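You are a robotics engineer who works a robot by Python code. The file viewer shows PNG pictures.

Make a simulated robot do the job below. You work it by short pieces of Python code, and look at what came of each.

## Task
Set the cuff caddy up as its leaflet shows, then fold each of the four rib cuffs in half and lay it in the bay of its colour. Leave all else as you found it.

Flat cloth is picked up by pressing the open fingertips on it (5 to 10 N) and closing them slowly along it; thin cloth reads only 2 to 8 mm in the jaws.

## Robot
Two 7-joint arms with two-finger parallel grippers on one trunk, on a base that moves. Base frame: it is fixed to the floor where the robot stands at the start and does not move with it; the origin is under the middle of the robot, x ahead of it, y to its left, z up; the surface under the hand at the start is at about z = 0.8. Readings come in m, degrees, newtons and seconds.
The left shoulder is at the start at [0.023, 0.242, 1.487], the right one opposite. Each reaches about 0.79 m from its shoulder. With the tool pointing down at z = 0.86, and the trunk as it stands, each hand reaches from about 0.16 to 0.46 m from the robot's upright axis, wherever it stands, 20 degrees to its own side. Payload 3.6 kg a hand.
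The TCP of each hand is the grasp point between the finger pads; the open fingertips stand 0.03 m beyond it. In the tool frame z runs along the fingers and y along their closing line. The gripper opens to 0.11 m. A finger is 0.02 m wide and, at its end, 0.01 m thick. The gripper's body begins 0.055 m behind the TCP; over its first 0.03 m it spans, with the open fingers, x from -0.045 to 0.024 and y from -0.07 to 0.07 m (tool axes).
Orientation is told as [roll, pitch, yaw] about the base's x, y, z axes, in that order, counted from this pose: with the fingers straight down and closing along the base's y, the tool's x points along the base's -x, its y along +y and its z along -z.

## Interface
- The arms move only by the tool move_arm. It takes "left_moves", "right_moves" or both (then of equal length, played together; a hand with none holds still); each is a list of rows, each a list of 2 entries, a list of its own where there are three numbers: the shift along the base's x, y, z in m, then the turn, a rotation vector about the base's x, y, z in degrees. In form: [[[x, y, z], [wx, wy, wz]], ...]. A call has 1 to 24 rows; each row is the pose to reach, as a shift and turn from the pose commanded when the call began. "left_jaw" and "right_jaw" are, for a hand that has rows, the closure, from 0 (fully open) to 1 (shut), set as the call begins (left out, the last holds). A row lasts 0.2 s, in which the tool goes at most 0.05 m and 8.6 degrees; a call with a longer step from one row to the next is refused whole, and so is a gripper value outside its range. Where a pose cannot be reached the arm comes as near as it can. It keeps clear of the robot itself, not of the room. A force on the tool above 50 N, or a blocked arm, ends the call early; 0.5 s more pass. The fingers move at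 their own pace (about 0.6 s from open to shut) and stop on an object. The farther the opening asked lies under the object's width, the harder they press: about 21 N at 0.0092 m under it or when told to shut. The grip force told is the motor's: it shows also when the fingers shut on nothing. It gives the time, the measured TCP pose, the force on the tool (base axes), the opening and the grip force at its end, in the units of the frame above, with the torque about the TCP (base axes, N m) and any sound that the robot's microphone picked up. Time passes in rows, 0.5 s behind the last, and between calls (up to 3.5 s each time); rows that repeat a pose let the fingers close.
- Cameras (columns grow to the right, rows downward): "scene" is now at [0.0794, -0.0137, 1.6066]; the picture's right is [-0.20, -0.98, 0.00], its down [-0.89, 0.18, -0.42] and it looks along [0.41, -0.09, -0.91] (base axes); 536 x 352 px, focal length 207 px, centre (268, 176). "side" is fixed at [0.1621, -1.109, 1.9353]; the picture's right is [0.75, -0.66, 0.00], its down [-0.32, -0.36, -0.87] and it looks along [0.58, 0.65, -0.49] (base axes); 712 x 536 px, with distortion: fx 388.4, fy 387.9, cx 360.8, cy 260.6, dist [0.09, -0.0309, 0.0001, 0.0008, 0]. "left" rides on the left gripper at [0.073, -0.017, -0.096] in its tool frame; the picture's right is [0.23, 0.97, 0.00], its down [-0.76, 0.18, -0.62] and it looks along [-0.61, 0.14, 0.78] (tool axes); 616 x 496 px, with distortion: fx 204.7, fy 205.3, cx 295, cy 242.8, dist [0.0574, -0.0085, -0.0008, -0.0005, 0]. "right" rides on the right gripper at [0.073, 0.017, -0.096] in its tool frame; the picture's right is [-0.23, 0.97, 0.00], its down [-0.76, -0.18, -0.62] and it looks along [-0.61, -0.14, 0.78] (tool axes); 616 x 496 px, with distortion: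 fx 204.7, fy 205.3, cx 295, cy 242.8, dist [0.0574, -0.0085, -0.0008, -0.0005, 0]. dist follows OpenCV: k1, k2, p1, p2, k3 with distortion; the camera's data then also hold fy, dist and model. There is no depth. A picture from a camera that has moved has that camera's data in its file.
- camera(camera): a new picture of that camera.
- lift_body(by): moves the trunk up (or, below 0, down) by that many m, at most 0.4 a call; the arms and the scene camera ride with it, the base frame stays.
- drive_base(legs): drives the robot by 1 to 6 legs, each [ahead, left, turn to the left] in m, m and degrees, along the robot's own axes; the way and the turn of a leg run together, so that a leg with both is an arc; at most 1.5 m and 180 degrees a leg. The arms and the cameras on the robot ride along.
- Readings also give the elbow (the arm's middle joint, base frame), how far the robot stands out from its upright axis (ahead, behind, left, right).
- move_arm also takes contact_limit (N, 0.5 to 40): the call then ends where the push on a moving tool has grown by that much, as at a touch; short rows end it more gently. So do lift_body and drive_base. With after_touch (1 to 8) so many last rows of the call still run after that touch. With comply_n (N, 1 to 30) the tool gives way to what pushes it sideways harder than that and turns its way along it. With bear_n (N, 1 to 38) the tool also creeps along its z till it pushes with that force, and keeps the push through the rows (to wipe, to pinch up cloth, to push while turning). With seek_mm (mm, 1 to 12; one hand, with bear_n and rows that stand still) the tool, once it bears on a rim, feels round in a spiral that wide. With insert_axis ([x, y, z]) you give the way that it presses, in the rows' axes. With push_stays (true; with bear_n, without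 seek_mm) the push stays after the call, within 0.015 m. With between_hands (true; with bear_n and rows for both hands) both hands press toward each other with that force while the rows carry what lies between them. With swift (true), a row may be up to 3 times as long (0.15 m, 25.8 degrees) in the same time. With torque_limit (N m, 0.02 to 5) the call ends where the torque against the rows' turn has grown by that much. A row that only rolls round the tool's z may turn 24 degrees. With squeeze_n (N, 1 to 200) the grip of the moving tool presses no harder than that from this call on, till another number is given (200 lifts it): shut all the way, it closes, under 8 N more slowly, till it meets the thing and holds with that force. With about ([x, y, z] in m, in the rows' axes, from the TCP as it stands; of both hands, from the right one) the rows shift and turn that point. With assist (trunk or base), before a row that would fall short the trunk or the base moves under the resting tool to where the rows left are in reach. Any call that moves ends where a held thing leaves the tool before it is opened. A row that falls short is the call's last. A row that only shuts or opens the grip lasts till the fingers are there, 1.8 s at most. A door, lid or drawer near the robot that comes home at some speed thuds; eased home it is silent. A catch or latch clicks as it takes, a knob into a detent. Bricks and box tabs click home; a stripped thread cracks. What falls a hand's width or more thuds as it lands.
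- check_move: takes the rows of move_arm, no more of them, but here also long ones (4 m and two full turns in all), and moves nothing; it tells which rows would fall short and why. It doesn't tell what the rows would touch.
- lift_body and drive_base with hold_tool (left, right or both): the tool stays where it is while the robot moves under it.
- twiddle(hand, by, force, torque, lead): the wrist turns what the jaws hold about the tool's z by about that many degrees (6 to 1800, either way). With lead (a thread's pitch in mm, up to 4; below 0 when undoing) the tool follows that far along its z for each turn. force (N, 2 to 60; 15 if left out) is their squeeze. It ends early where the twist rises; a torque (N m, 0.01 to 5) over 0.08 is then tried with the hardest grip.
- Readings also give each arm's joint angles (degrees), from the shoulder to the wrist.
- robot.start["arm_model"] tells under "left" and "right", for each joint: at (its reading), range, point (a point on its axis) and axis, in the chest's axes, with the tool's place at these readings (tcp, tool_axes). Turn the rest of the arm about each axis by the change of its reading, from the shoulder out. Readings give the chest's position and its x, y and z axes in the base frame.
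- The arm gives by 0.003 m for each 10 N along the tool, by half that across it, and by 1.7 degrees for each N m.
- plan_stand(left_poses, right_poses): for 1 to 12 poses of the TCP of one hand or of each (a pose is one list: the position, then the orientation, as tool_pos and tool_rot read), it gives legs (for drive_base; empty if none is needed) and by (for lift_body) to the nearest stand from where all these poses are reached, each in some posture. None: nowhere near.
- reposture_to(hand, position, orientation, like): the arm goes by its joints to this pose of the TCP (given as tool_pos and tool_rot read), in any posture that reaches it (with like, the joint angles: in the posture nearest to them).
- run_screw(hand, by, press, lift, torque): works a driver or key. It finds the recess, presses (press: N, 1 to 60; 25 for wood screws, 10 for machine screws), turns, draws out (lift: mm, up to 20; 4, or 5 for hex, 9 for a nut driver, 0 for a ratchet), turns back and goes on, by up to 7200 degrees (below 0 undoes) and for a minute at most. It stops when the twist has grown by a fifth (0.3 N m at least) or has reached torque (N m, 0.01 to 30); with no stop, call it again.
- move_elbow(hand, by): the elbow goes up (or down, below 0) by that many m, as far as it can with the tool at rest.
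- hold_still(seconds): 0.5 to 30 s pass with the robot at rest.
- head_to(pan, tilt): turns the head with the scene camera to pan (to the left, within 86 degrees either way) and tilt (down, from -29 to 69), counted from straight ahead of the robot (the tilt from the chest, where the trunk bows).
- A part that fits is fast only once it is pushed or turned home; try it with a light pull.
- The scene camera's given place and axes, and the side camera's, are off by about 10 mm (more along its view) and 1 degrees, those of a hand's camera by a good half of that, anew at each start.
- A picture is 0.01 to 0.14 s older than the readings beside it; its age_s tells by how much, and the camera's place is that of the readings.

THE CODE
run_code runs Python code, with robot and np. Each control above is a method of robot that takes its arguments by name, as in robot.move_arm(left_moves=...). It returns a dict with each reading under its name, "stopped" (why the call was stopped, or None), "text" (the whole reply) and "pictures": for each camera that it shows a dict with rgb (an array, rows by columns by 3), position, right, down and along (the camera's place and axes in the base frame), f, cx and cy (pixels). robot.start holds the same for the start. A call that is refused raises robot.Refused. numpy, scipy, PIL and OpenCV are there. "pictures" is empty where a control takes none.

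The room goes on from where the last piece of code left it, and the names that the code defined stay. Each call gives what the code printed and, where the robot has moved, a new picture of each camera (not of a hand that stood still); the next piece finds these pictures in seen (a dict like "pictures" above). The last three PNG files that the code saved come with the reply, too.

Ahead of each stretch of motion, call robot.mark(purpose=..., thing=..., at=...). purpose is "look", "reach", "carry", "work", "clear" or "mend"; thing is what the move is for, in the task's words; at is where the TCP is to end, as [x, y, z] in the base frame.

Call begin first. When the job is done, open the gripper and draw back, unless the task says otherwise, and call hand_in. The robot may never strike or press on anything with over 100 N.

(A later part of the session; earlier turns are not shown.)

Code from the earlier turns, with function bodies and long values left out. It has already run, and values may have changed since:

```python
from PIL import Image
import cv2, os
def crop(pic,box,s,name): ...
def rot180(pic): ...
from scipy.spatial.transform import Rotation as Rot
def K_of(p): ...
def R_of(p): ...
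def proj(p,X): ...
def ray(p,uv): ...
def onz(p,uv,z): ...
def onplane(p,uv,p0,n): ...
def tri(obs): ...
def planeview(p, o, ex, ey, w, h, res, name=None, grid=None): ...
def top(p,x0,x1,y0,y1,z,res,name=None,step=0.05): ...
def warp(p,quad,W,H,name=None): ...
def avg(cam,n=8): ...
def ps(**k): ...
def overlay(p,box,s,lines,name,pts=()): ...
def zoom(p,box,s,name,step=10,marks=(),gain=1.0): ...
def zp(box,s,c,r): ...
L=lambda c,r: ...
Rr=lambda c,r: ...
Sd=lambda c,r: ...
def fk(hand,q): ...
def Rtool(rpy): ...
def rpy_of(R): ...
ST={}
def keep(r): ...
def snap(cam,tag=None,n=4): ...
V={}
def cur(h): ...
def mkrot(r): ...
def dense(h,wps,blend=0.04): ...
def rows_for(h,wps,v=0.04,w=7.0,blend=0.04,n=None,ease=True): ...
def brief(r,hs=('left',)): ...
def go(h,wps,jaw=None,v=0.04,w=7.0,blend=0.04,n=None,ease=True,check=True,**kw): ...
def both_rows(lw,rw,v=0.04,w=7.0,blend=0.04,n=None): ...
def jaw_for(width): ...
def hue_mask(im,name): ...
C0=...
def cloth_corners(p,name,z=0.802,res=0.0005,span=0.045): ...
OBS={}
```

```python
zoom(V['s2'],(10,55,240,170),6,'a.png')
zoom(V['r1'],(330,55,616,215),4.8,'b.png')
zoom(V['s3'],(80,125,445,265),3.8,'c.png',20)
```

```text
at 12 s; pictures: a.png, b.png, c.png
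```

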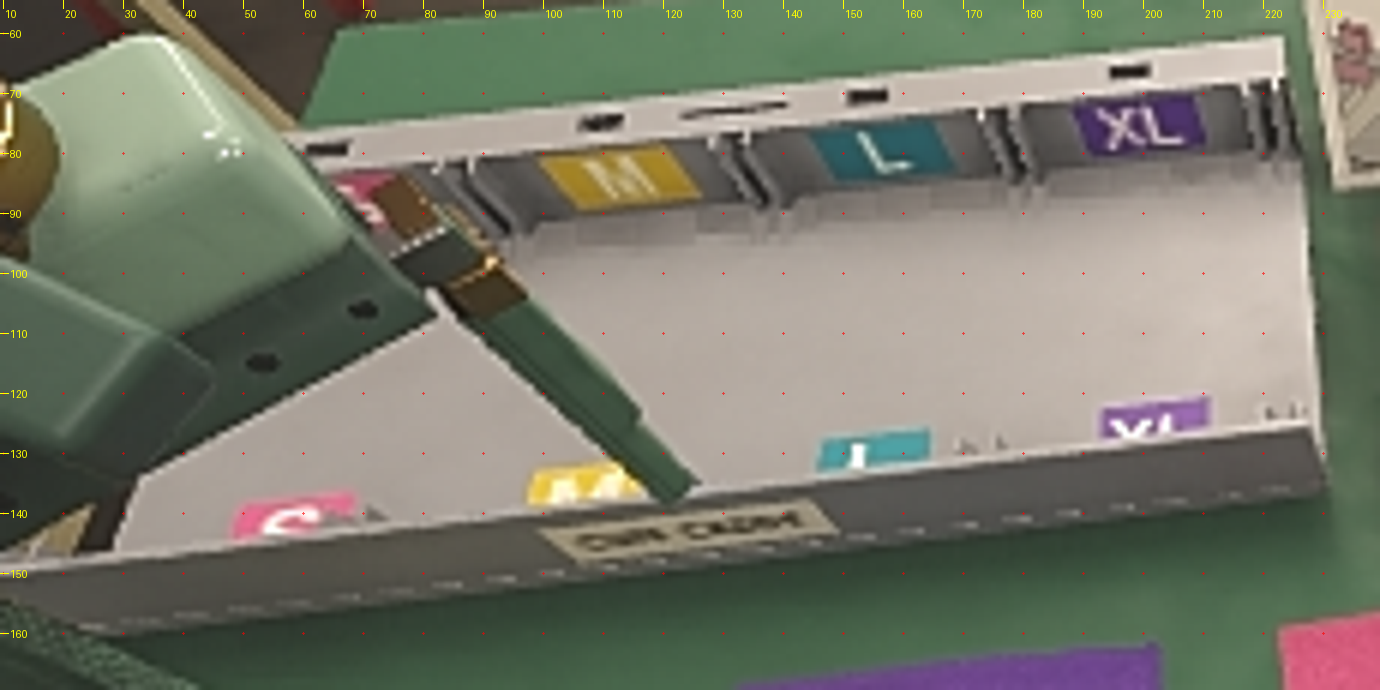

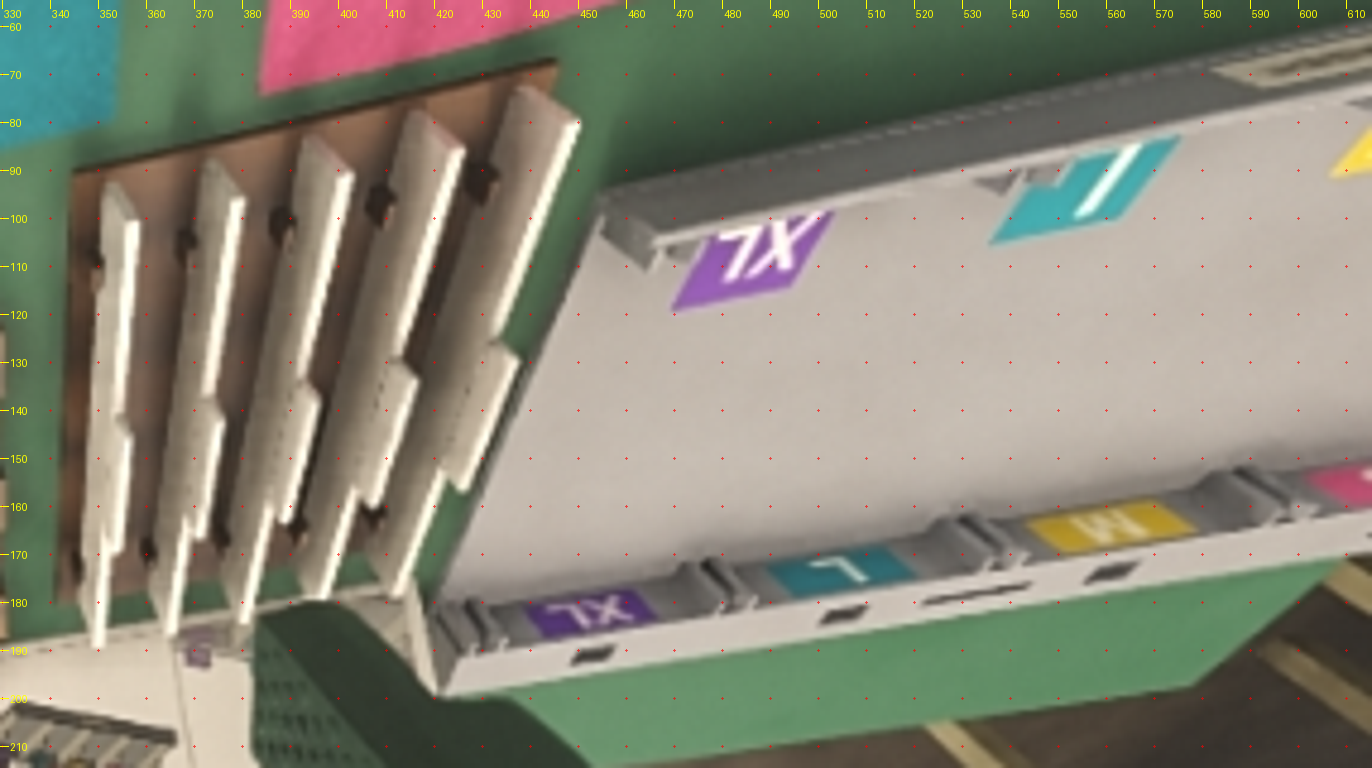

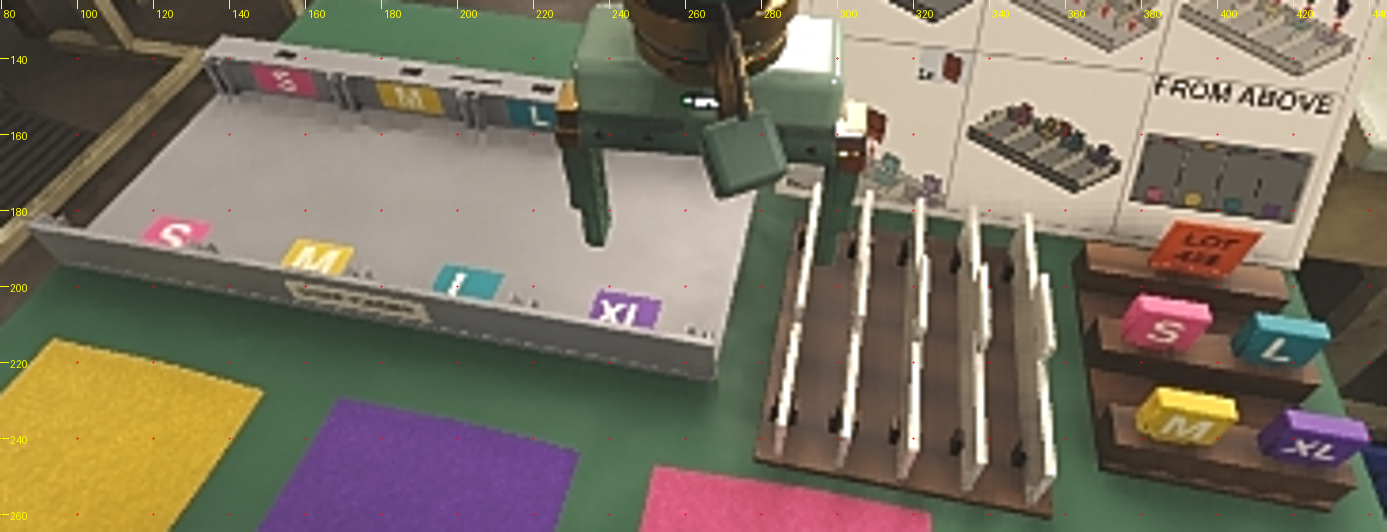

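```python
from scipy.optimize import least_squares
def add(tag,box,s,**pts):
    OBS.setdefault(tag,{})
    for k,(c,r) in pts.items(): OBS[tag][k]=zp(box,s,c,r)
add('l2',(0,55),5.5,fwTR=(166,65),rF0a=(184,142),rF0b=(303,235),rF1a=(930,711),rF1b=(992,759),fl0R=(566,504),fl0L=(791,671),wl0BR=(292,888),wl0BL=(541,1020),wl0TR=(185,947),wl0TL=(465,1082),rB0b=(30,881),rB1a=(562,1136),sk0=(296,1056))
add('l3',(245,155),9,fwTR=(452,184),rF0a=(465,260),rF0b=(566,297),fl0R=(622,490),fl0L=(872,569),wl0BR=(333,1089),wl0BL=(585,1143),wl0TR=(331,1190),wl0TL=(588,1250),rB0a=(140,1155),rB0b=(212,1170),rB1a=(707,1278),rB1b=(772,1291))
add('l3',(400,195),6,fwTL=(1184,470),fl2R=(261,321),fl2L=(394,367),fl3R=(596,422),fl3L=(719,459),fl1L=(44,256),rF4a=(1090,482),rF4b=(1132,495),rF3a=(737,368),rF3b=(783,382),rF2a=(343,240))
add('l3',(200,90),5.5,rF1a=(1000,670))
add('l3',(60,20),5,dn4=(69,70),dn3=(346,189),dn2=(595,295),dn1=(815,390),dn0=(1015,471),df4=(297,1054),df1=(740,1158),df0=(869,1189),hn4=(101,576),hn3=(342,657),hn2=(560,727),hn1=(752,790),hn0=(932,846),hf4=(177,851),hf3=(384,905),hf2=(567,957))
add('left0',(85,105),6,dn0=(846,370),dn1=(675,316),dn2=(490,261),dn3=(287,198),dn4=(72,129),df0=(796,953),df4=(265,849),hn4=(100,488),hf4=(162,695),hn3=(296,541),hf3=(335,731),hf0=(790,829),hn2=(475,583))
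add('left0',(230,180),4.6,fwTR=(120,109),fwTL=(1287,410),fl0R=(226,207),fl0L=(334,231),fl1R=(488,271),fl1L=(585,295),fl3R=(956,388),fl3L=(1038,407),wl0BR=(141,446),wl0BL=(247,464),wl0TR=(137,493),wl0TL=(248,510),wl1BR=(368,491),wl1BL=(464,508),wl2BR=(571,533),wl2BL=(660,547),rF0b=(167,146),rB1a=(299,521),rB1b=(323,524))
add('l1',(115,65),5.6,fwTR=(347,55),fwTL=(1193,953),fl0R=(435,287),fl0L=(536,388),fl1R=(675,525),fl1L=(752,603),fl2R=(860,712),fl2L=(923,775),fl3R=(1013,862),fl3L=(1066,913),sk0=(247,626),sk2=(676,953),sk3=(833,1074),slotL=(624,911),brTL=(901,1147),rB0a=(105,472),rB0b=(143,501),rB1a=(381,688),rB1b=(410,711),rF0a=(346,92))
add('s2',(10,55),6,sk0=(1130,71),sk1=(868,96),sk2=(601,122),sk3=(326,149),slotR=(788,103),slotL=(680,116),brTR=(1283,36),fwTR=(1311,427),fl0R=(1210,397),fl0L=(1100,408),fl1R=(930,429),fl1L=(820,441),fl3R=(354,494),fl3L=(236,504),wl0BR=(1206,146),wl0BL=(1088,157),wl2BR=(702,200),wl2BL=(578,212))
add('r1',(330,55),4.8,sk0=(592,655),sk1=(845,614),sk2=(1112,571),slotR=(923,602),slotL=(1031,585),brTR=(439,696),fl0R=(670,311),fl0L=(793,286),fl1R=(988,245),fl1L=(1121,217),fl2R=(1329,178),dn0=(574,123),dn1=(457,149),dn2=(346,173),dn3=(237,197),dn4=(132,220),df0=(397,596),df2=(244,624),df3=(170,636),df4=(98,647),hn0=(513,357),hn1=(412,378),hn2=(314,399),hn3=(218,420),hn4=(126,434),hf0=(461,490),hf1=(372,507),hf2=(285,522),hf3=(199,538),hf4=(115,553))
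add('right0',(420,160),6,dn0=(768,214),dn1=(515,251),dn2=(280,284),fwTR=(912,380),hn0=(657,588))
add('s3',(80,125),3.8,sk3=(285,54),sk2=(411,71),sk1=(543,89),brTL=(224,35),fwTL=(29,224),fwTR=(713,344),fl0R=(661,297),fl0L=(595,289),fl1R=(503,273),fl1L=(441,264),fl2R=(353,247),fl2L=(294,239),fl3R=(211,223),fl3L=(157,216))
add('d3',(195,285),7,sk3=(368,129),sk2=(446,214),sk1=(532,309),sk0=(627,413),brTL=(345,74),dn4=(379,987),df4=(771,765),df3=(731,720),df2=(694,674),df1=(657,630),df0=(622,586))
CP0=dict(ox=0.515,oy=0.015,yaw=-3.3,zt=0.852,zf=0.806,p=0.13,e=0.012,tw=0.005,ub=0.225,Wr=0.022,hg=0.0065,rl=0.009,zr=0.851,lw=0.025,ul=0.06,lw2=0.028,zwb=0.815,zwt=0.845,us=0.236,sl=0.027,zt2=0.852,zc=0.802)
def cad2w(c,uvz):
    uvz=np.array(uvz,float); a=np.radians(c['yaw']); R=np.array([[np.cos(a),-np.sin(a),0],[np.sin(a),np.cos(a),0],[0,0,1]])
    return uvz@R.T+np.array([c['ox'],c['oy'],0])
def w2cad(c,X):
    a=np.radians(c['yaw']); R=np.array([[np.cos(a),-np.sin(a),0],[np.sin(a),np.cos(a),0],[0,0,1]])
    return (np.array(X,float)-np.array([c['ox'],c['oy'],0]))@R
def cadpt(c,n):
    p=c['p']; sg={'a':-1,'b':1,'R':-1,'L':1}.get(n[-1])
    if n=='fwTR': q=(0,-c['e'],c['zt'])
    elif n=='fwTL': q=(0,4*p+c['e'],c['zt'])
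    elif n=='brTR': q=(c['ub']+c['Wr'],-c['e'],c['zt2'])
    elif n=='brTL': q=(c['ub']+c['Wr'],4*p+c['e'],c['zt2'])
    elif n[:2]=='rF': q=(c['tw']+c['rl']/2,int(n[2])*p+sg*c['hg'],c['zr'])
    elif n[:2]=='rB': q=(c['ub']-c['rl']/2,int(n[2])*p+sg*c['hg'],c['zr'])
    elif n[:2]=='fl': q=(c['ul'],(int(n[2])+.5)*p+sg*c['lw'],c['zf'])
    elif n[:2]=='wl': q=(c['ub']-0.0005,(int(n[2])+.5)*p+sg*c['lw2'],c['zwb'] if n[3]=='B' else c['zwt'])
    elif n[:2]=='sk': q=(c['us'],(int(n[2])+.5)*p,c['zt2'])
    elif n[:4]=='slot': q=(c['us'],2*p+sg*c['sl'],c['zt2'])
    else: return None
    return cad2w(c,q)
def corr(p,m,d=None):
    # m: mount error (3 m along camera axes, 3 rad), d: per-view error (3 m, 3 rad in base axes about the TCP)
    R=R_of(p); q=dict(p); pos=p['position']+m[:3]@R; R2=Rot.from_rotvec(m[3:]).as_matrix()@R
    if d is not None:
        Rd=Rot.from_rotvec(d[3:]).as_matrix(); c=p.get('tp',p['position']); pos=c+Rd@(pos-c)+d[:3]; R2=R2@Rd.T
    q['position']=pos; q['right'],q['down'],q['along']=R2; return q
MOUNT={c:np.zeros(6) for c in ('left','right','scene','side')}; DV={}; PT={}; CAD=dict(CP0)
EXTRA=[]
def BA(verbose=True):
    global CAD
    tags=[t for t in OBS if OBS[t]]; cams=list(MOUNT)
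    names=sorted({n for t in tags for n in OBS[t] if cadpt(CP0,n) is None})
    iscl=lambda n:n[:-1] in C0
    names=[n for n in names if iscl(n) or sum(n in OBS[t] for t in tags)>=2]
    for n in names:
        if n not in PT:
            o=[(V[t],OBS[t][n]) for t in tags if n in OBS[t]]
            PT[n]=onz(*o[0],0.802)[0] if iscl(n) else tri(o)[0]
    ck=list(CP0)
    x0=np.concatenate([MOUNT[c] for c in cams]+[DV.get(t,np.zeros(6)) for t in tags]+[[CAD[k] for k in ck]]+[PT[n] for n in names])
    def unp(x):
        i=0; M={}; D={}
        for c in cams: M[c]=x[i:i+6]; i+=6
        for t in tags: D[t]=x[i:i+6]; i+=6
        C=dict(zip(ck,x[i:i+len(ck)])); i+=len(ck)
        return M,D,C,{n:x[i+3*j:i+3*j+3] for j,n in enumerate(names)}
    def res(x,det=False):
        M,D,C,Pn=unp(x); out=[]; dd={}; cache={}
        for t in tags:
            cam=V[t]['cam']; q=corr(V[t],M[cam],D[t]); ns=[n for n in OBS[t] if n in Pn or cadpt(CP0,n) is not None]
            for n in ns:
                if n not in cache: cache[n]=Pn[n] if n in Pn else cadpt(C,n)
            e=np.nan_to_num(proj(q,[cache[n] for n in ns])-np.array([OBS[t][n] for n in ns])); dd[t]=dict(zip(ns,e))
            out.append(e.ravel()/0.4)
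            sg={'left':(0.0012,0.15),'right':(0.003,0.3),'scene':(0.002,0.2),'side':(1e-4,0.01)}[cam]
            out.append(np.r_[D[t][:3]/sg[0],D[t][3:]/np.radians(sg[1])])
        for c in cams:
            sg=(0.004,0.6) if c in('left','right') else (0.02,1.2)
            out.append(np.r_[M[c][:3]/sg[0],M[c][3:]/np.radians(sg[1])])
        out.append([(Pn[n][2]-C['zc'])/0.0003 for n in names if iscl(n)])
        out.append([(C['tw']-0.005)/0.001,(C['rl']-0.009)/0.002,(C['zc']-0.802)/0.005])
        for f in EXTRA: out.append(f(M,D,C,Pn))
        return dd if det else np.concatenate(out)
    s=least_squares(res,x0,x_scale=np.where(np.abs(x0)>2,1,0.01),loss='soft_l1',f_scale=2,max_nfev=30)
    M,D,C,Pn=unp(s.x); MOUNT.update(M); DV.update(D); PT.update(Pn); CAD=C
    if verbose:
        for c in cams: print(c,np.round(M[c][:3]*1000,1),np.round(np.degrees(M[c][3:]),2))
        for t,e in res(s.x,True).items(): print(t,'rms %.2f'%np.sqrt(np.mean(np.square(list(e.values())))),np.round(D[t][:3]*1000,1),np.round(np.degrees(D[t][3:]),2),{k:np.round(v,1).tolist() for k,v in e.items() if np.abs(v).max()>1.1})
        print({k:round(float(v),4) for k,v in C.items()})
def cv(t,own=True):
    p=V[t] if isinstance(t,str) else t
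    return corr(p,MOUNT[p['cam']],DV.get(t) if own and isinstance(t,str) else None)
import time; t0=time.time(); BA(); print(time.time()-t0)
for n in sorted(PT): print(n,PT[n])
```

```text
left [-3.5 -5.3 -4.3] [-0.06 -0.46  0.15]
right [0.5 1.  4.7] [-0.03  0.03  0.09]
scene [18.  -3.  35.1] [ 0.27  0.19 -0.  ]
side [ -8.8  -0.  -10.9] [-0.51  0.37 -0.24]
left0 rms 0.29 [-1.1 -0.2 -0.7] [ 0.16 -0.26 -0.54] {}
l1 rms 0.14 [0.2 0.1 0.1] [0.05 0.01 0.08] {}
l2 rms 0.18 [ 0.6 -0.   0.7] [-0.09  0.06  0.15] {}
l3 rms 0.22 [-0.2  0.1 -0.1] [-0.14  0.1   0.08] {}
right0 rms 0.15 [ 0.9  0.1 -1.5] [ 0.2  -0.03  0.01] {}
r1 rms 0.21 [0.4 0.7 0.4] [-0.21  0.07 -0.01] {}
r2 rms 0.02 [ 0.6 -0.9 -0.1] [-0.   -0.01 -0.05] {}
scene0 rms 0.12 [ 0.  -0.1 -0. ] [-0.01 -0.    0.01] {}
s1 rms 0.16 [-0.   0.2  0.4] [ 0.   -0.01  0.01] {}
s2 rms 0.20 [-0.3  0.5 -0.3] [ 0.   -0.08 -0.02] {}
s3 rms 0.39 [ 0.7 -0.6 -0.1] [-0.02  0.09  0.  ] {'fwTL': [-1.2, 0.5]}
d2 rms 0.12 [-0.  0.  0.] [0. 0. 0.] {}
d3 rms 0.14 [ 0. -0. -0.] [-0. -0. -0.] {}
{'ox': 0.5067, 'oy': 0.0112, 'yaw': -3.6246, 'zt': 0.8538, 'zf': 0.8161, 'p': 0.1266, 'e': 0.0127, 'tw': 0.0052, 'ub': 0.2143, 'Wr': 0.0305, 'hg': 0.0077, 'rl': 0.0087, 'zr': 0.8548, 'lw': 0.0249, 'ul': 0.0546, 'lw2': 0.0298, 'zwb': 0.821, 'zwt': 0.8506, 'us': 0.2292, 'sl': 0.0253, 'zt2': 0.8549, 'zc': 0.8052}
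12.758713245391846
df0 [ 0.6622 -0.0626  0.8571]
df1 [ 0.6597 -0.1027  0.857 ]
df2 [ 0.6573 -0.143   0.8575]
df3 [ 0.6543 -0.1831  0.8578]
df4 [ 0.6521 -0.2224  0.8568]
dn0 [ 0.454  -0.0502  0.8577]
dn1 [ 0.4519 -0.0898  0.8571]
dn2 [ 0.4494 -0.1292  0.8569]
dn3 [ 0.447  -0.1692  0.8565]
dn4 [ 0.4445 -0.2089  0.856 ]
hf0 [ 0.588  -0.0587  0.8771]
hf2 [ 0.5827 -0.1378  0.878 ]
hf3 [ 0.5804 -0.1777  0.8771]
hf4 [ 0.5781 -0.2179  0.8774]
hn0 [ 0.5283 -0.0549  0.8789]
hn1 [ 0.5262 -0.0949  0.8782]
hn2 [ 0.524  -0.1344  0.8774]
hn3 [ 0.522  -0.1744  0.8773]
hn4 [ 0.5188 -0.2141  0.877 ]
pink0 [0.4406 0.0293 0.8053]
pink1 [ 0.4332 -0.149   0.8052]
pink2 [ 0.2553 -0.142   0.8052]
pink3 [0.2624 0.0356 0.8052]
purple0 [0.4592 0.2575 0.8052]
purple1 [0.4433 0.0806 0.8051]
purple2 [0.2664 0.0966 0.8051]
purple3 [0.2827 0.2736 0.8052]
teal0 [ 0.4273 -0.206   0.8051]
teal1 [ 0.4169 -0.383   0.8052]
teal2 [ 0.2396 -0.3734  0.8052]
teal3 [ 0.25   -0.1969  0.8052]
yellow0 [0.4758 0.4904 0.8052]
yellow1 [0.4562 0.3125 0.8053]
yellow2 [0.2792 0.3319 0.8052]
yellow3 [0.2983 0.5101 0.8052]
at 12 s; pictures: none, as the robot has not moved
```

```python
def tool2w(p,X): return np.atleast_2d(X)@Rtool(p['tr']).T+p['tp']
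def finger_lines(p,w=None):
    w=p['w'] if w is None else w; Ls=[]
    for s in (-1,1):
        Ls.append(tool2w(p,[[0.01,s*w/2,-0.04],[0.01,s*w/2,0.03],[-0.01,s*w/2,0.03],[-0.01,s*w/2,-0.04]]))
        Ls.append(tool2w(p,[[0.01,s*w/2,0.03],[0.01,s*(w/2+0.01),0.03],[0.01,s*(w/2+0.01),0.0]]))
    return Ls
p=V['l1']
overlay(p,(130,170,460,320),4,[(l,'red') for l in finger_lines(p)],'a.png')
q=cv('l1',False)
overlay(q,(130,170,460,320),4,[(l,'red') for l in finger_lines(p)],'b.png')
print((q['position']-p['tp'])@Rtool(p['tr']),(p['position']-p['tp'])@Rtool(p['tr']))
p=V['r1']; q=cv('r1',False)
overlay(q,(130,170,490,320),4,[(l,'red') for l in finger_lines(p)],'c.png')
```

```text
[ 0.0787 -0.0233 -0.097 ] [ 0.0728 -0.0184 -0.097 ]
at 12 s; pictures: a.png, b.png, c.png
```

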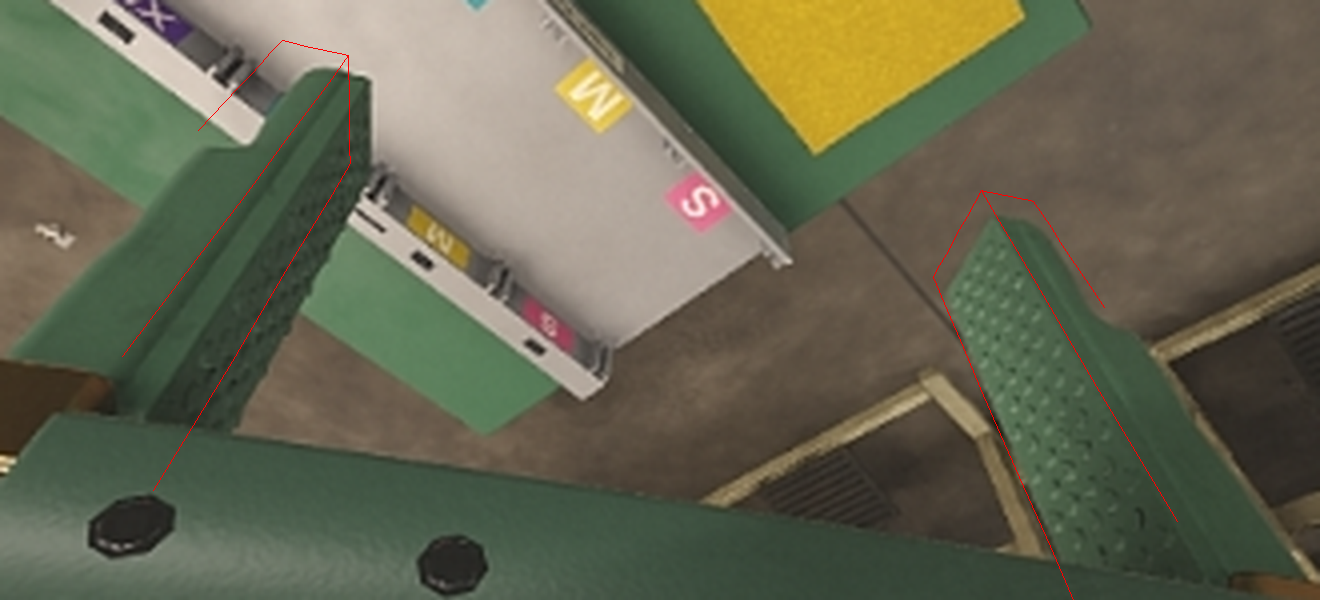

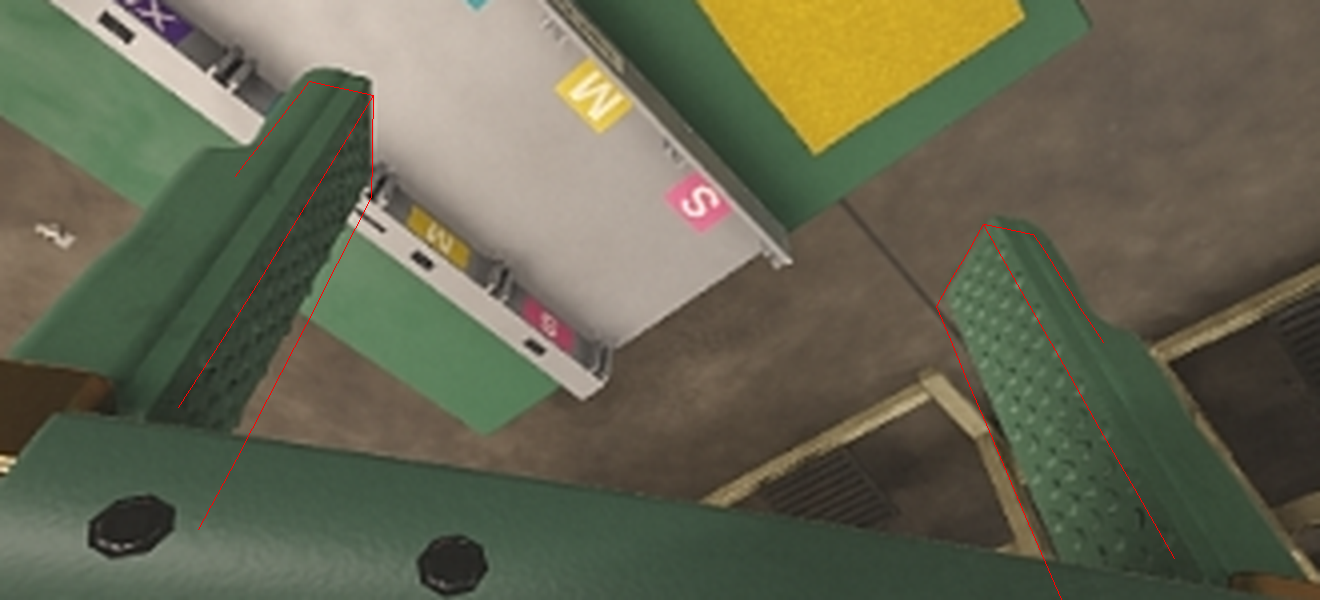

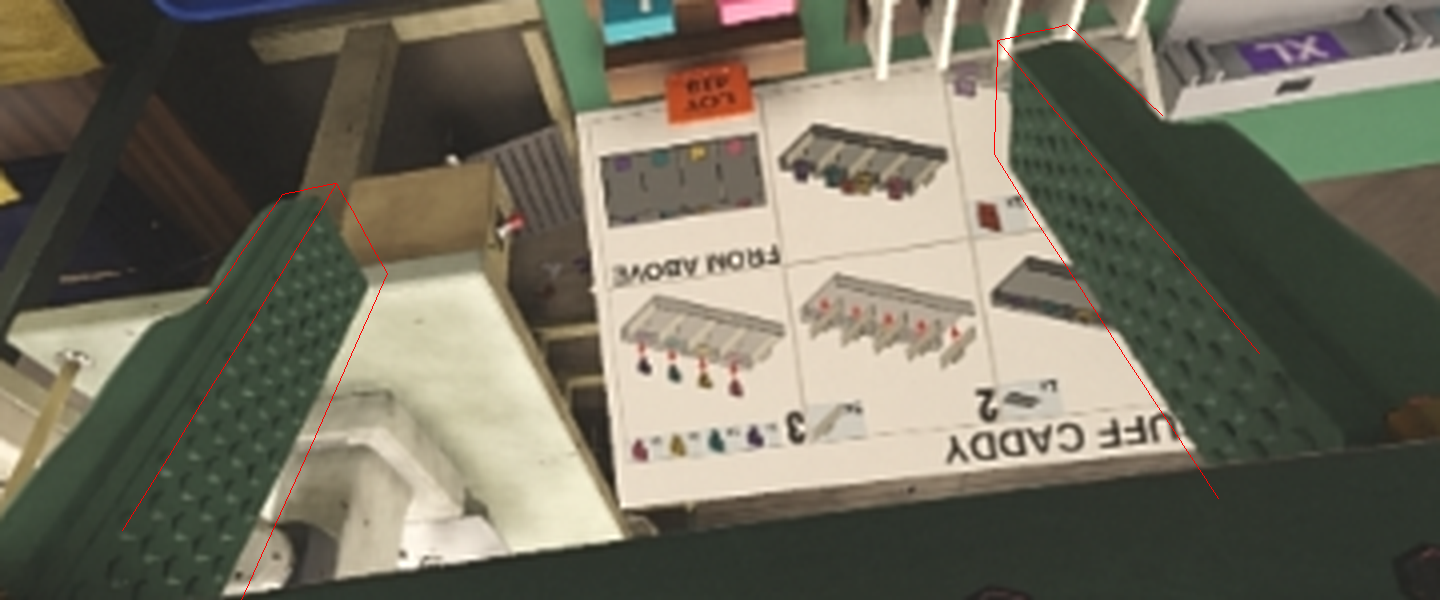

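```python
NOM={}
for h in ('left','right'):
    p=V[h+'0']; Rt=Rtool(p['tr']); NOM[h]=((p['position']-p['tp'])@Rt, R_of(p)@Rt)
print(NOM['left'])
def fixpose(p):
    if p['cam'] in NOM:
        t,Rc=NOM[p['cam']]; Rt=Rc.T@R_of(p); Rt=Rt.T
        p['tp']=p['position']-Rt@t; p['tr']=rpy_of(Rt)
for t in V: 
    if V[t]['cam'] in NOM:
        a=V[t]['tp'].copy(); fixpose(V[t]); print(t,a,V[t]['tp'],V[t]['tr'])
_snap=snap
def snap(cam,tag=None,n=4):
    q=_snap(cam,tag,n); fixpose(q)
    if cam in NOM: ST[cam+'_tool_pos']=q['tp'].tolist(); ST[cam+'_tool_rot']=q['tr'].tolist()
    return q
FT={'left':[((0.01,-0.0555,0.03),zp((130,170),4,371,79)),((-0.01,-0.0555,0.03),zp((130,170),4,372,180)),((0.01,0.0555,0.03),zp((130,170),4,994,217)),((-0.01,0.0555,0.03),zp((130,170),4,945,297))],
    'right':[((0.01,-0.0555,0.03),zp((130,170),4,323,196)),((-0.01,-0.0555,0.03),zp((130,170),4,367,282)),((0.01,0.0555,0.03),zp((130,170),4,1015,54)),((-0.01,0.0555,0.03),zp((130,170),4,1010,167))]}
def ftres(M,D,C,Pn):
    o=[]
    for h in FT:
        p=V[h+'0']; q=corr(p,M[h]); o.append(((proj(q,tool2w(p,[a for a,b in FT[h]]))-np.array([b for a,b in FT[h]]))/1.0).ravel())
    return np.concatenate(o)
EXTRA[:]=[ftres]; BA(); print(ftres(MOUNT,0,0,0))
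for n in sorted(PT):
    if n[0] in 'dh': print(n,PT[n])
for i in range(5):
    X=cad2w(CAD,[0.11,i*CAD['p'],0.88]); 
    print(i,X,robot.check_move(left_moves=rows_for('left',[([0.558,-0.056,0.94],[0,0,-3.5]),(X+[0,0,0.06],None),(X,None)],n=20))['text'])
print(robot.check_move(left_moves=rows_for('left',[([0.548,-0.216,0.94],[0,0,-3.5]),([0.548,-0.216,0.875],None)],n=20))['text'])
```

```text
(array([ 0.0716, -0.0183, -0.0974]), array([[ 0.2274,  0.9738, -0.0008],
       [-0.7627,  0.1776, -0.6219],
       [-0.6055,  0.142 ,  0.7831]]))
left0 [0.4098 0.0482 1.0695] [0.4098 0.0482 1.0695] [-0.4 -0.1  0.3]
right0 [ 0.3517 -0.3157  0.9909] [ 0.3517 -0.3157  0.9909] [-0.4  0.4 -0.1]
l1 [0.3904 0.2253 1.3104] [0.3896 0.2246 1.3101] [-0.091   0.2285 31.7449]
r1 [ 0.3507 -0.3294  1.2344] [ 0.3504 -0.3297  1.2344] [ -0.2128 -14.7408   0.1312]
l2 [0.3901 0.2253 1.0111] [0.3893 0.2243 1.011 ] [ 0.0994  0.0635 32.1159]
r2 [ 0.3503 -0.3298  0.935 ] [ 0.3502 -0.3301  0.9352] [ -0.156  -14.8056   0.0898]
l3 [ 0.4939 -0.0014  1.0104] [ 0.4938 -0.0016  1.0102] [0.09   0.0976 1.8908]
left [-4.3 -4.4 -2.7] [-0.06 -0.52  0.24]
right [-0.1 -1.8  9. ] [ 0.06 -0.1   0.22]
scene [18.6 -3.9 36.7] [0.25 0.26 0.08]
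side [-5.   0.4 -9.9] [-0.54  0.46 -0.18]
left0 rms 0.29 [-1.2  0.1 -1.1] [ 0.18 -0.26 -0.55] {}
l1 rms 0.14 [-0.  -0.1  0.1] [0.03 0.03 0.07] {}
l2 rms 0.17 [ 0.4 -0.4  0.2] [-0.09  0.07  0.13] {}
l3 rms 0.22 [-0.1  0.4 -0.6] [-0.12  0.09  0.07] {}
right0 rms 0.15 [ 2.4 -0.1  1.7] [ 0.24 -0.06 -0.08] {}
r1 rms 0.21 [0.6 0.5 3.5] [-0.13  0.09 -0.08] {}
r2 rms 0.05 [ 1.2 -1.   2.6] [ 0.05 -0.06 -0.09] {}
scene0 rms 0.12 [ 0.  -0.1  0.1] [-0.01 -0.01  0.02] {}
s1 rms 0.16 [-0.   0.1  0.6] [ 0.   -0.01  0.01] {}
s2 rms 0.20 [-0.   0.7 -0.3] [-0.01 -0.07 -0.02] {}
s3 rms 0.39 [ 0.6 -0.7 -0.5] [-0.01  0.1  -0.  ] {'fwTL': [-1.2, 0.5]}
d2 rms 0.11 [-0.  0.  0.] [0. 0. 0.] {}
d3 rms 0.14 [ 0. -0. -0.] [-0. -0. -0.] {}
{'ox': 0.5088, 'oy': 0.0114, 'yaw': -3.5283, 'zt': 0.8522, 'zf': 0.8144, 'p': 0.1268, 'e': 0.0127, 'tw': 0.0052, 'ub': 0.2146, 'Wr': 0.0304, 'hg': 0.0077, 'rl': 0.0087, 'zr': 0.8532, 'lw': 0.025, 'ul': 0.0547, 'lw2': 0.0298, 'zwb': 0.8194, 'zwt': 0.849, 'us': 0.2294, 'sl': 0.0254, 'zt2': 0.8535, 'zc': 0.8035}
[ 0.0427  0.1097 -0.6971  1.0006  0.2164 -0.6494  0.114   0.206  -0.3223 -0.4262  2.0103  1.2232 -0.4422 -1.1399 -0.5505 -0.091 ]
df0 [ 0.6645 -0.0622  0.8557]
df1 [ 0.6621 -0.1024  0.8556]
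df2 [ 0.6598 -0.1427  0.856 ]
df3 [ 0.6568 -0.1829  0.8563]
df4 [ 0.6547 -0.2222  0.8554]
dn0 [ 0.4562 -0.0502  0.856 ]
dn1 [ 0.4541 -0.0899  0.8554]
dn2 [ 0.4516 -0.1294  0.8552]
dn3 [ 0.4493 -0.1694  0.8549]
dn4 [ 0.4469 -0.2092  0.8545]
hf0 [ 0.5902 -0.0585  0.8756]
hf2 [ 0.585  -0.1377  0.8765]
hf3 [ 0.5829 -0.1777  0.8757]
hf4 [ 0.5806 -0.2179  0.8759]
hn0 [ 0.5305 -0.0548  0.8774]
hn1 [ 0.5285 -0.0949  0.8767]
hn2 [ 0.5264 -0.1344  0.8758]
hn3 [ 0.5244 -0.1745  0.8757]
hn4 [ 0.5212 -0.2142  0.8755]
0 [0.6186 0.0046 0.88  ] every row is in reach
1 [0.6264 0.1312 0.88  ] every row is in reach
2 [0.6342 0.2578 0.88  ] every row is in reach
3 [0.642  0.3844 0.88  ] every row is in reach
4 [0.6498 0.5109 0.88  ] every row is in reach
every row is in reach
at 12 s; pictures: scene, side
```

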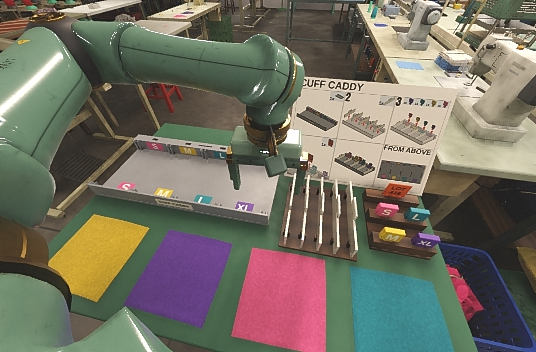

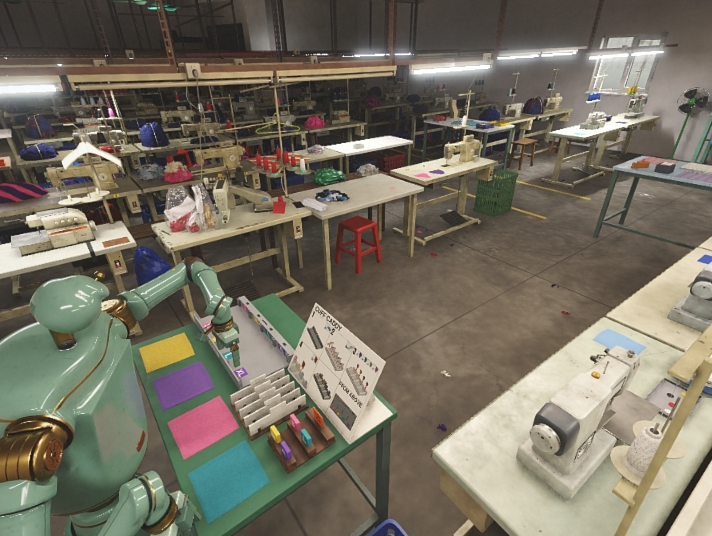

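```python
def vcam(h,pos,rpy):
    t,Rc=NOM[h]; Rt=Rtool(rpy); p=dict(V[h+'0']); p['position']=np.array(pos)+Rt@t; p['right'],p['down'],p['along']=Rc@Rt.T; p['tp']=np.array(pos); p['tr']=np.array(rpy,float)
    return corr(p,MOUNT[h])
q=vcam('left',[0,0,0],[0,0,0])
print(proj(q,[[-0.104,0,-0.064],[-0.104,0,-0.02],[0.104,0,-0.064],[-0.094,0,-0.064],[-0.104,0,-0.075]]))
c0=(PT['dn0']+PT['df0'])/2
robot.mark(purpose='reach',thing='first divider',at=[c0[0],c0[1],0.877])
go('left',[([c0[0],c0[1],0.935],[0,0,-3.5])],jaw=jaw_for(0.03))
snap('left','l4'); print(V['l4']['tp'],V['l4']['tr'])
p=cv('l4',False)
overlay(p,(100,0,440,320),4,[(l,'red') for l in finger_lines(p)],'a.png',[(PT[n],n) for n in PT if n[0] in 'dh']+[(cadpt(CAD,n),n) for n in ('rF0a','rF0b','rB0a','rB0b','fwTR')])
```

```text
[[350.3288  16.703 ]
 [376.2981  -9.8746]
 [277.5325 278.5811]
 [342.7711  44.076 ]
 [346.1977  20.9288]]
left pos [0.5602, -0.0561, 0.9353] rot [0.2, 0.0, -3.3] F [-0.2, -0.5, 0.0] T [0.06, -0.04, 0.0] w 0.0295 gf 0.1 q [93.4, 45.9, -94.1, 106.2, 115.5, -100.9, 118.9] elb [0.5351, 0.23, 1.1611]
t 12.8 stopped None chest [0.0898, -0.0264, 1.1863] ["left joints allow a turn about the tool's z of: [320.0, -60.0]"]
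[ 0.5602 -0.0561  0.935 ] [ 0.1423 -0.0548 -3.2922]
at 13 s; pictures: scene, left, side, a.png
```

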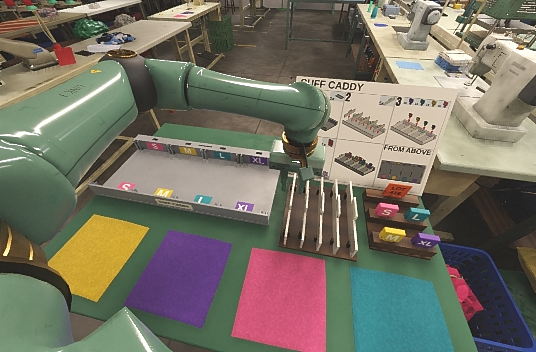

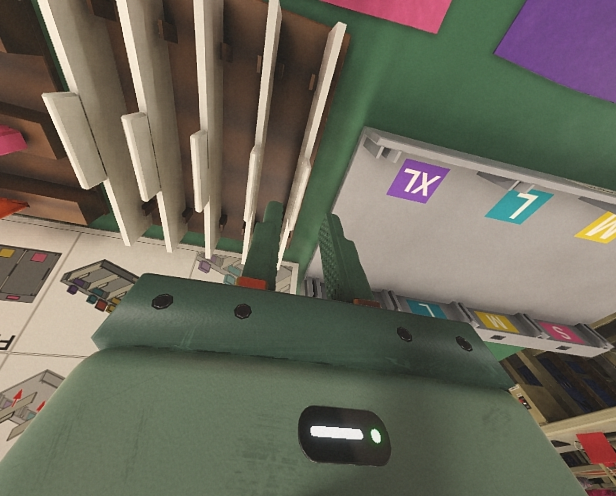

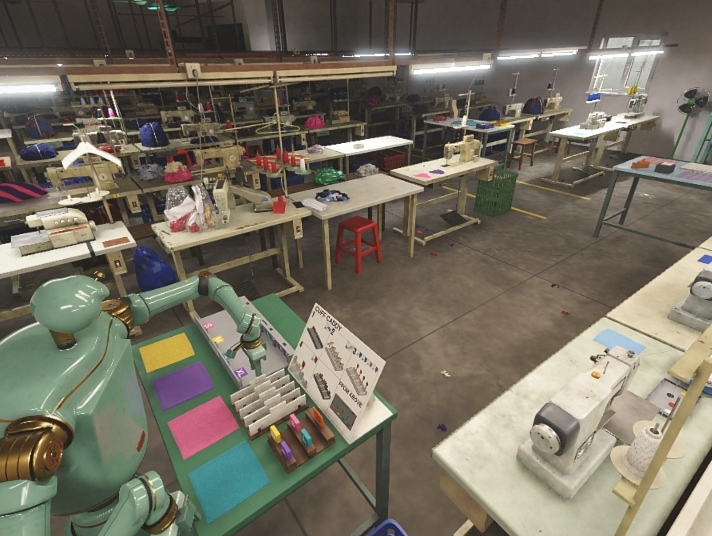

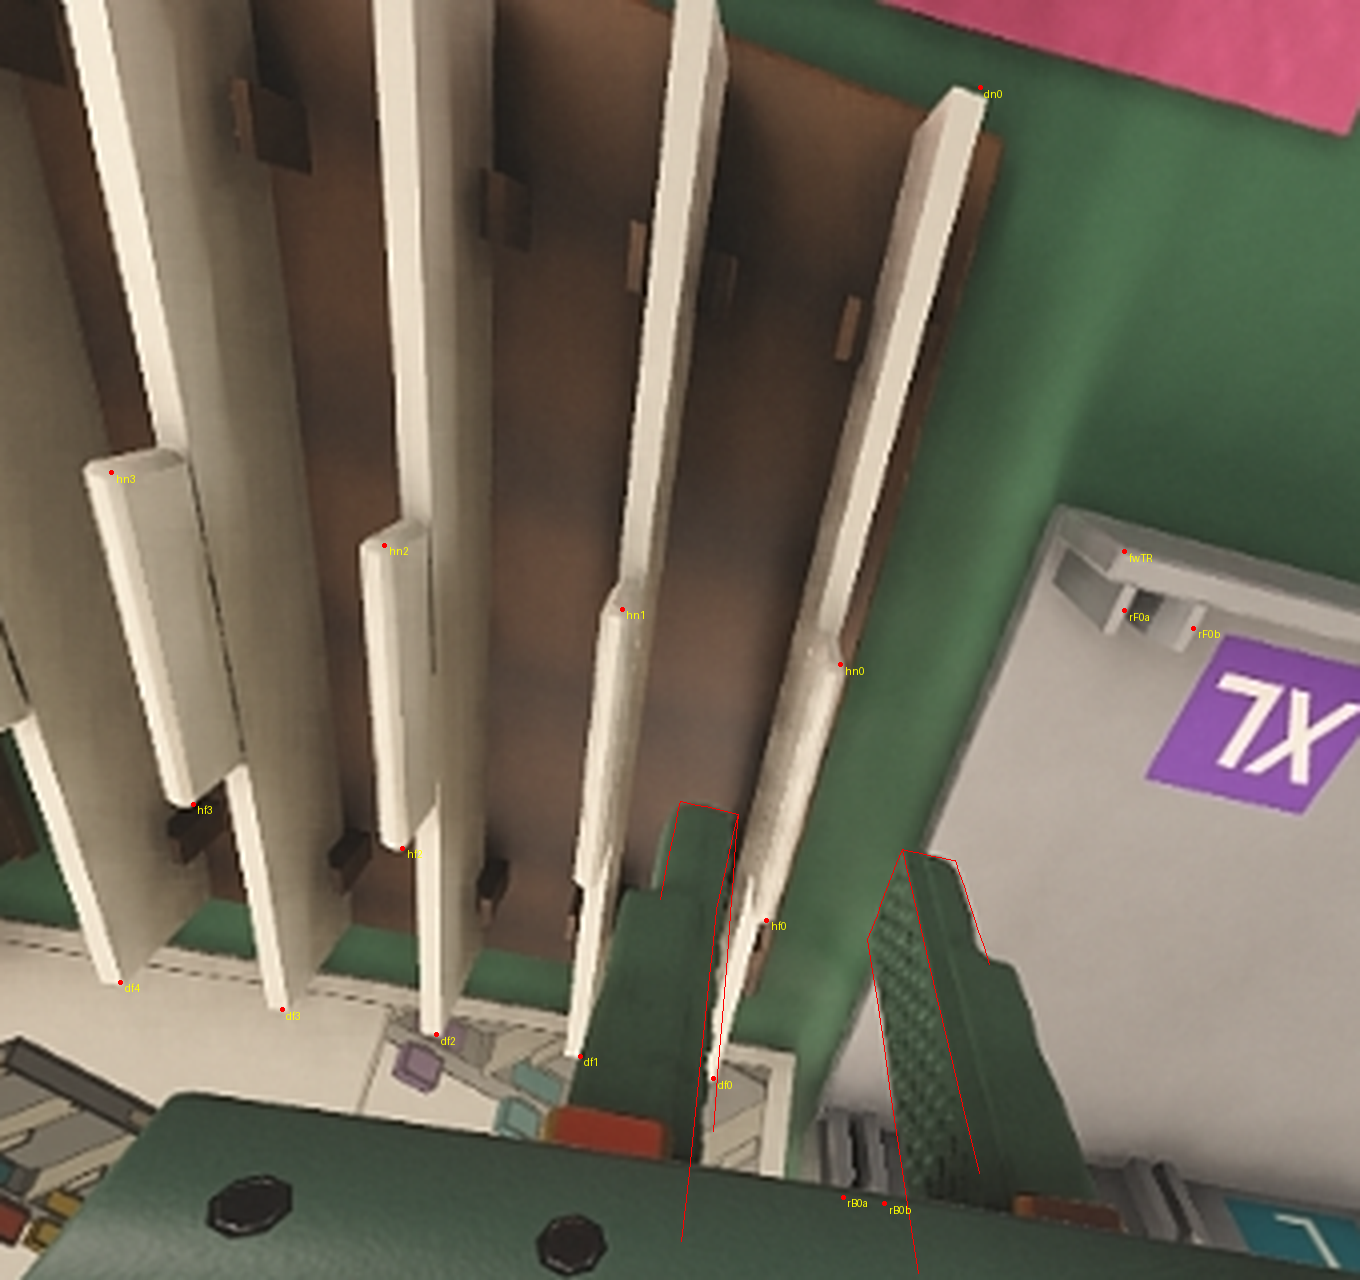

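```python
add('l4',(100,0),4,dn0=(970,93),hn1=(614,607),hn2=(376,545),hn3=(101,468),hf3=(183,805),hf2=(394,848),df4=(112,982),df3=(277,1009),df2=(431,1035),df1=(573,1056),fwTR=(1118,550),rF0a=(1119,610),rF0b=(1188,627),fl0R=(1145,777),fl0L=(1302,814))
for nme in C0: OBS['l4'].update(cloth_corners(V['l4'],nme))
zoom(V['l4'],(350,115,616,255),5,'a.png')
zoom(V['l4'],(390,285,616,365),6,'b.png')
zoom(V['l4'],(350,115,420,175),16,'c.png')
```

```text
at 13 s; pictures: a.png, b.png, c.png
```

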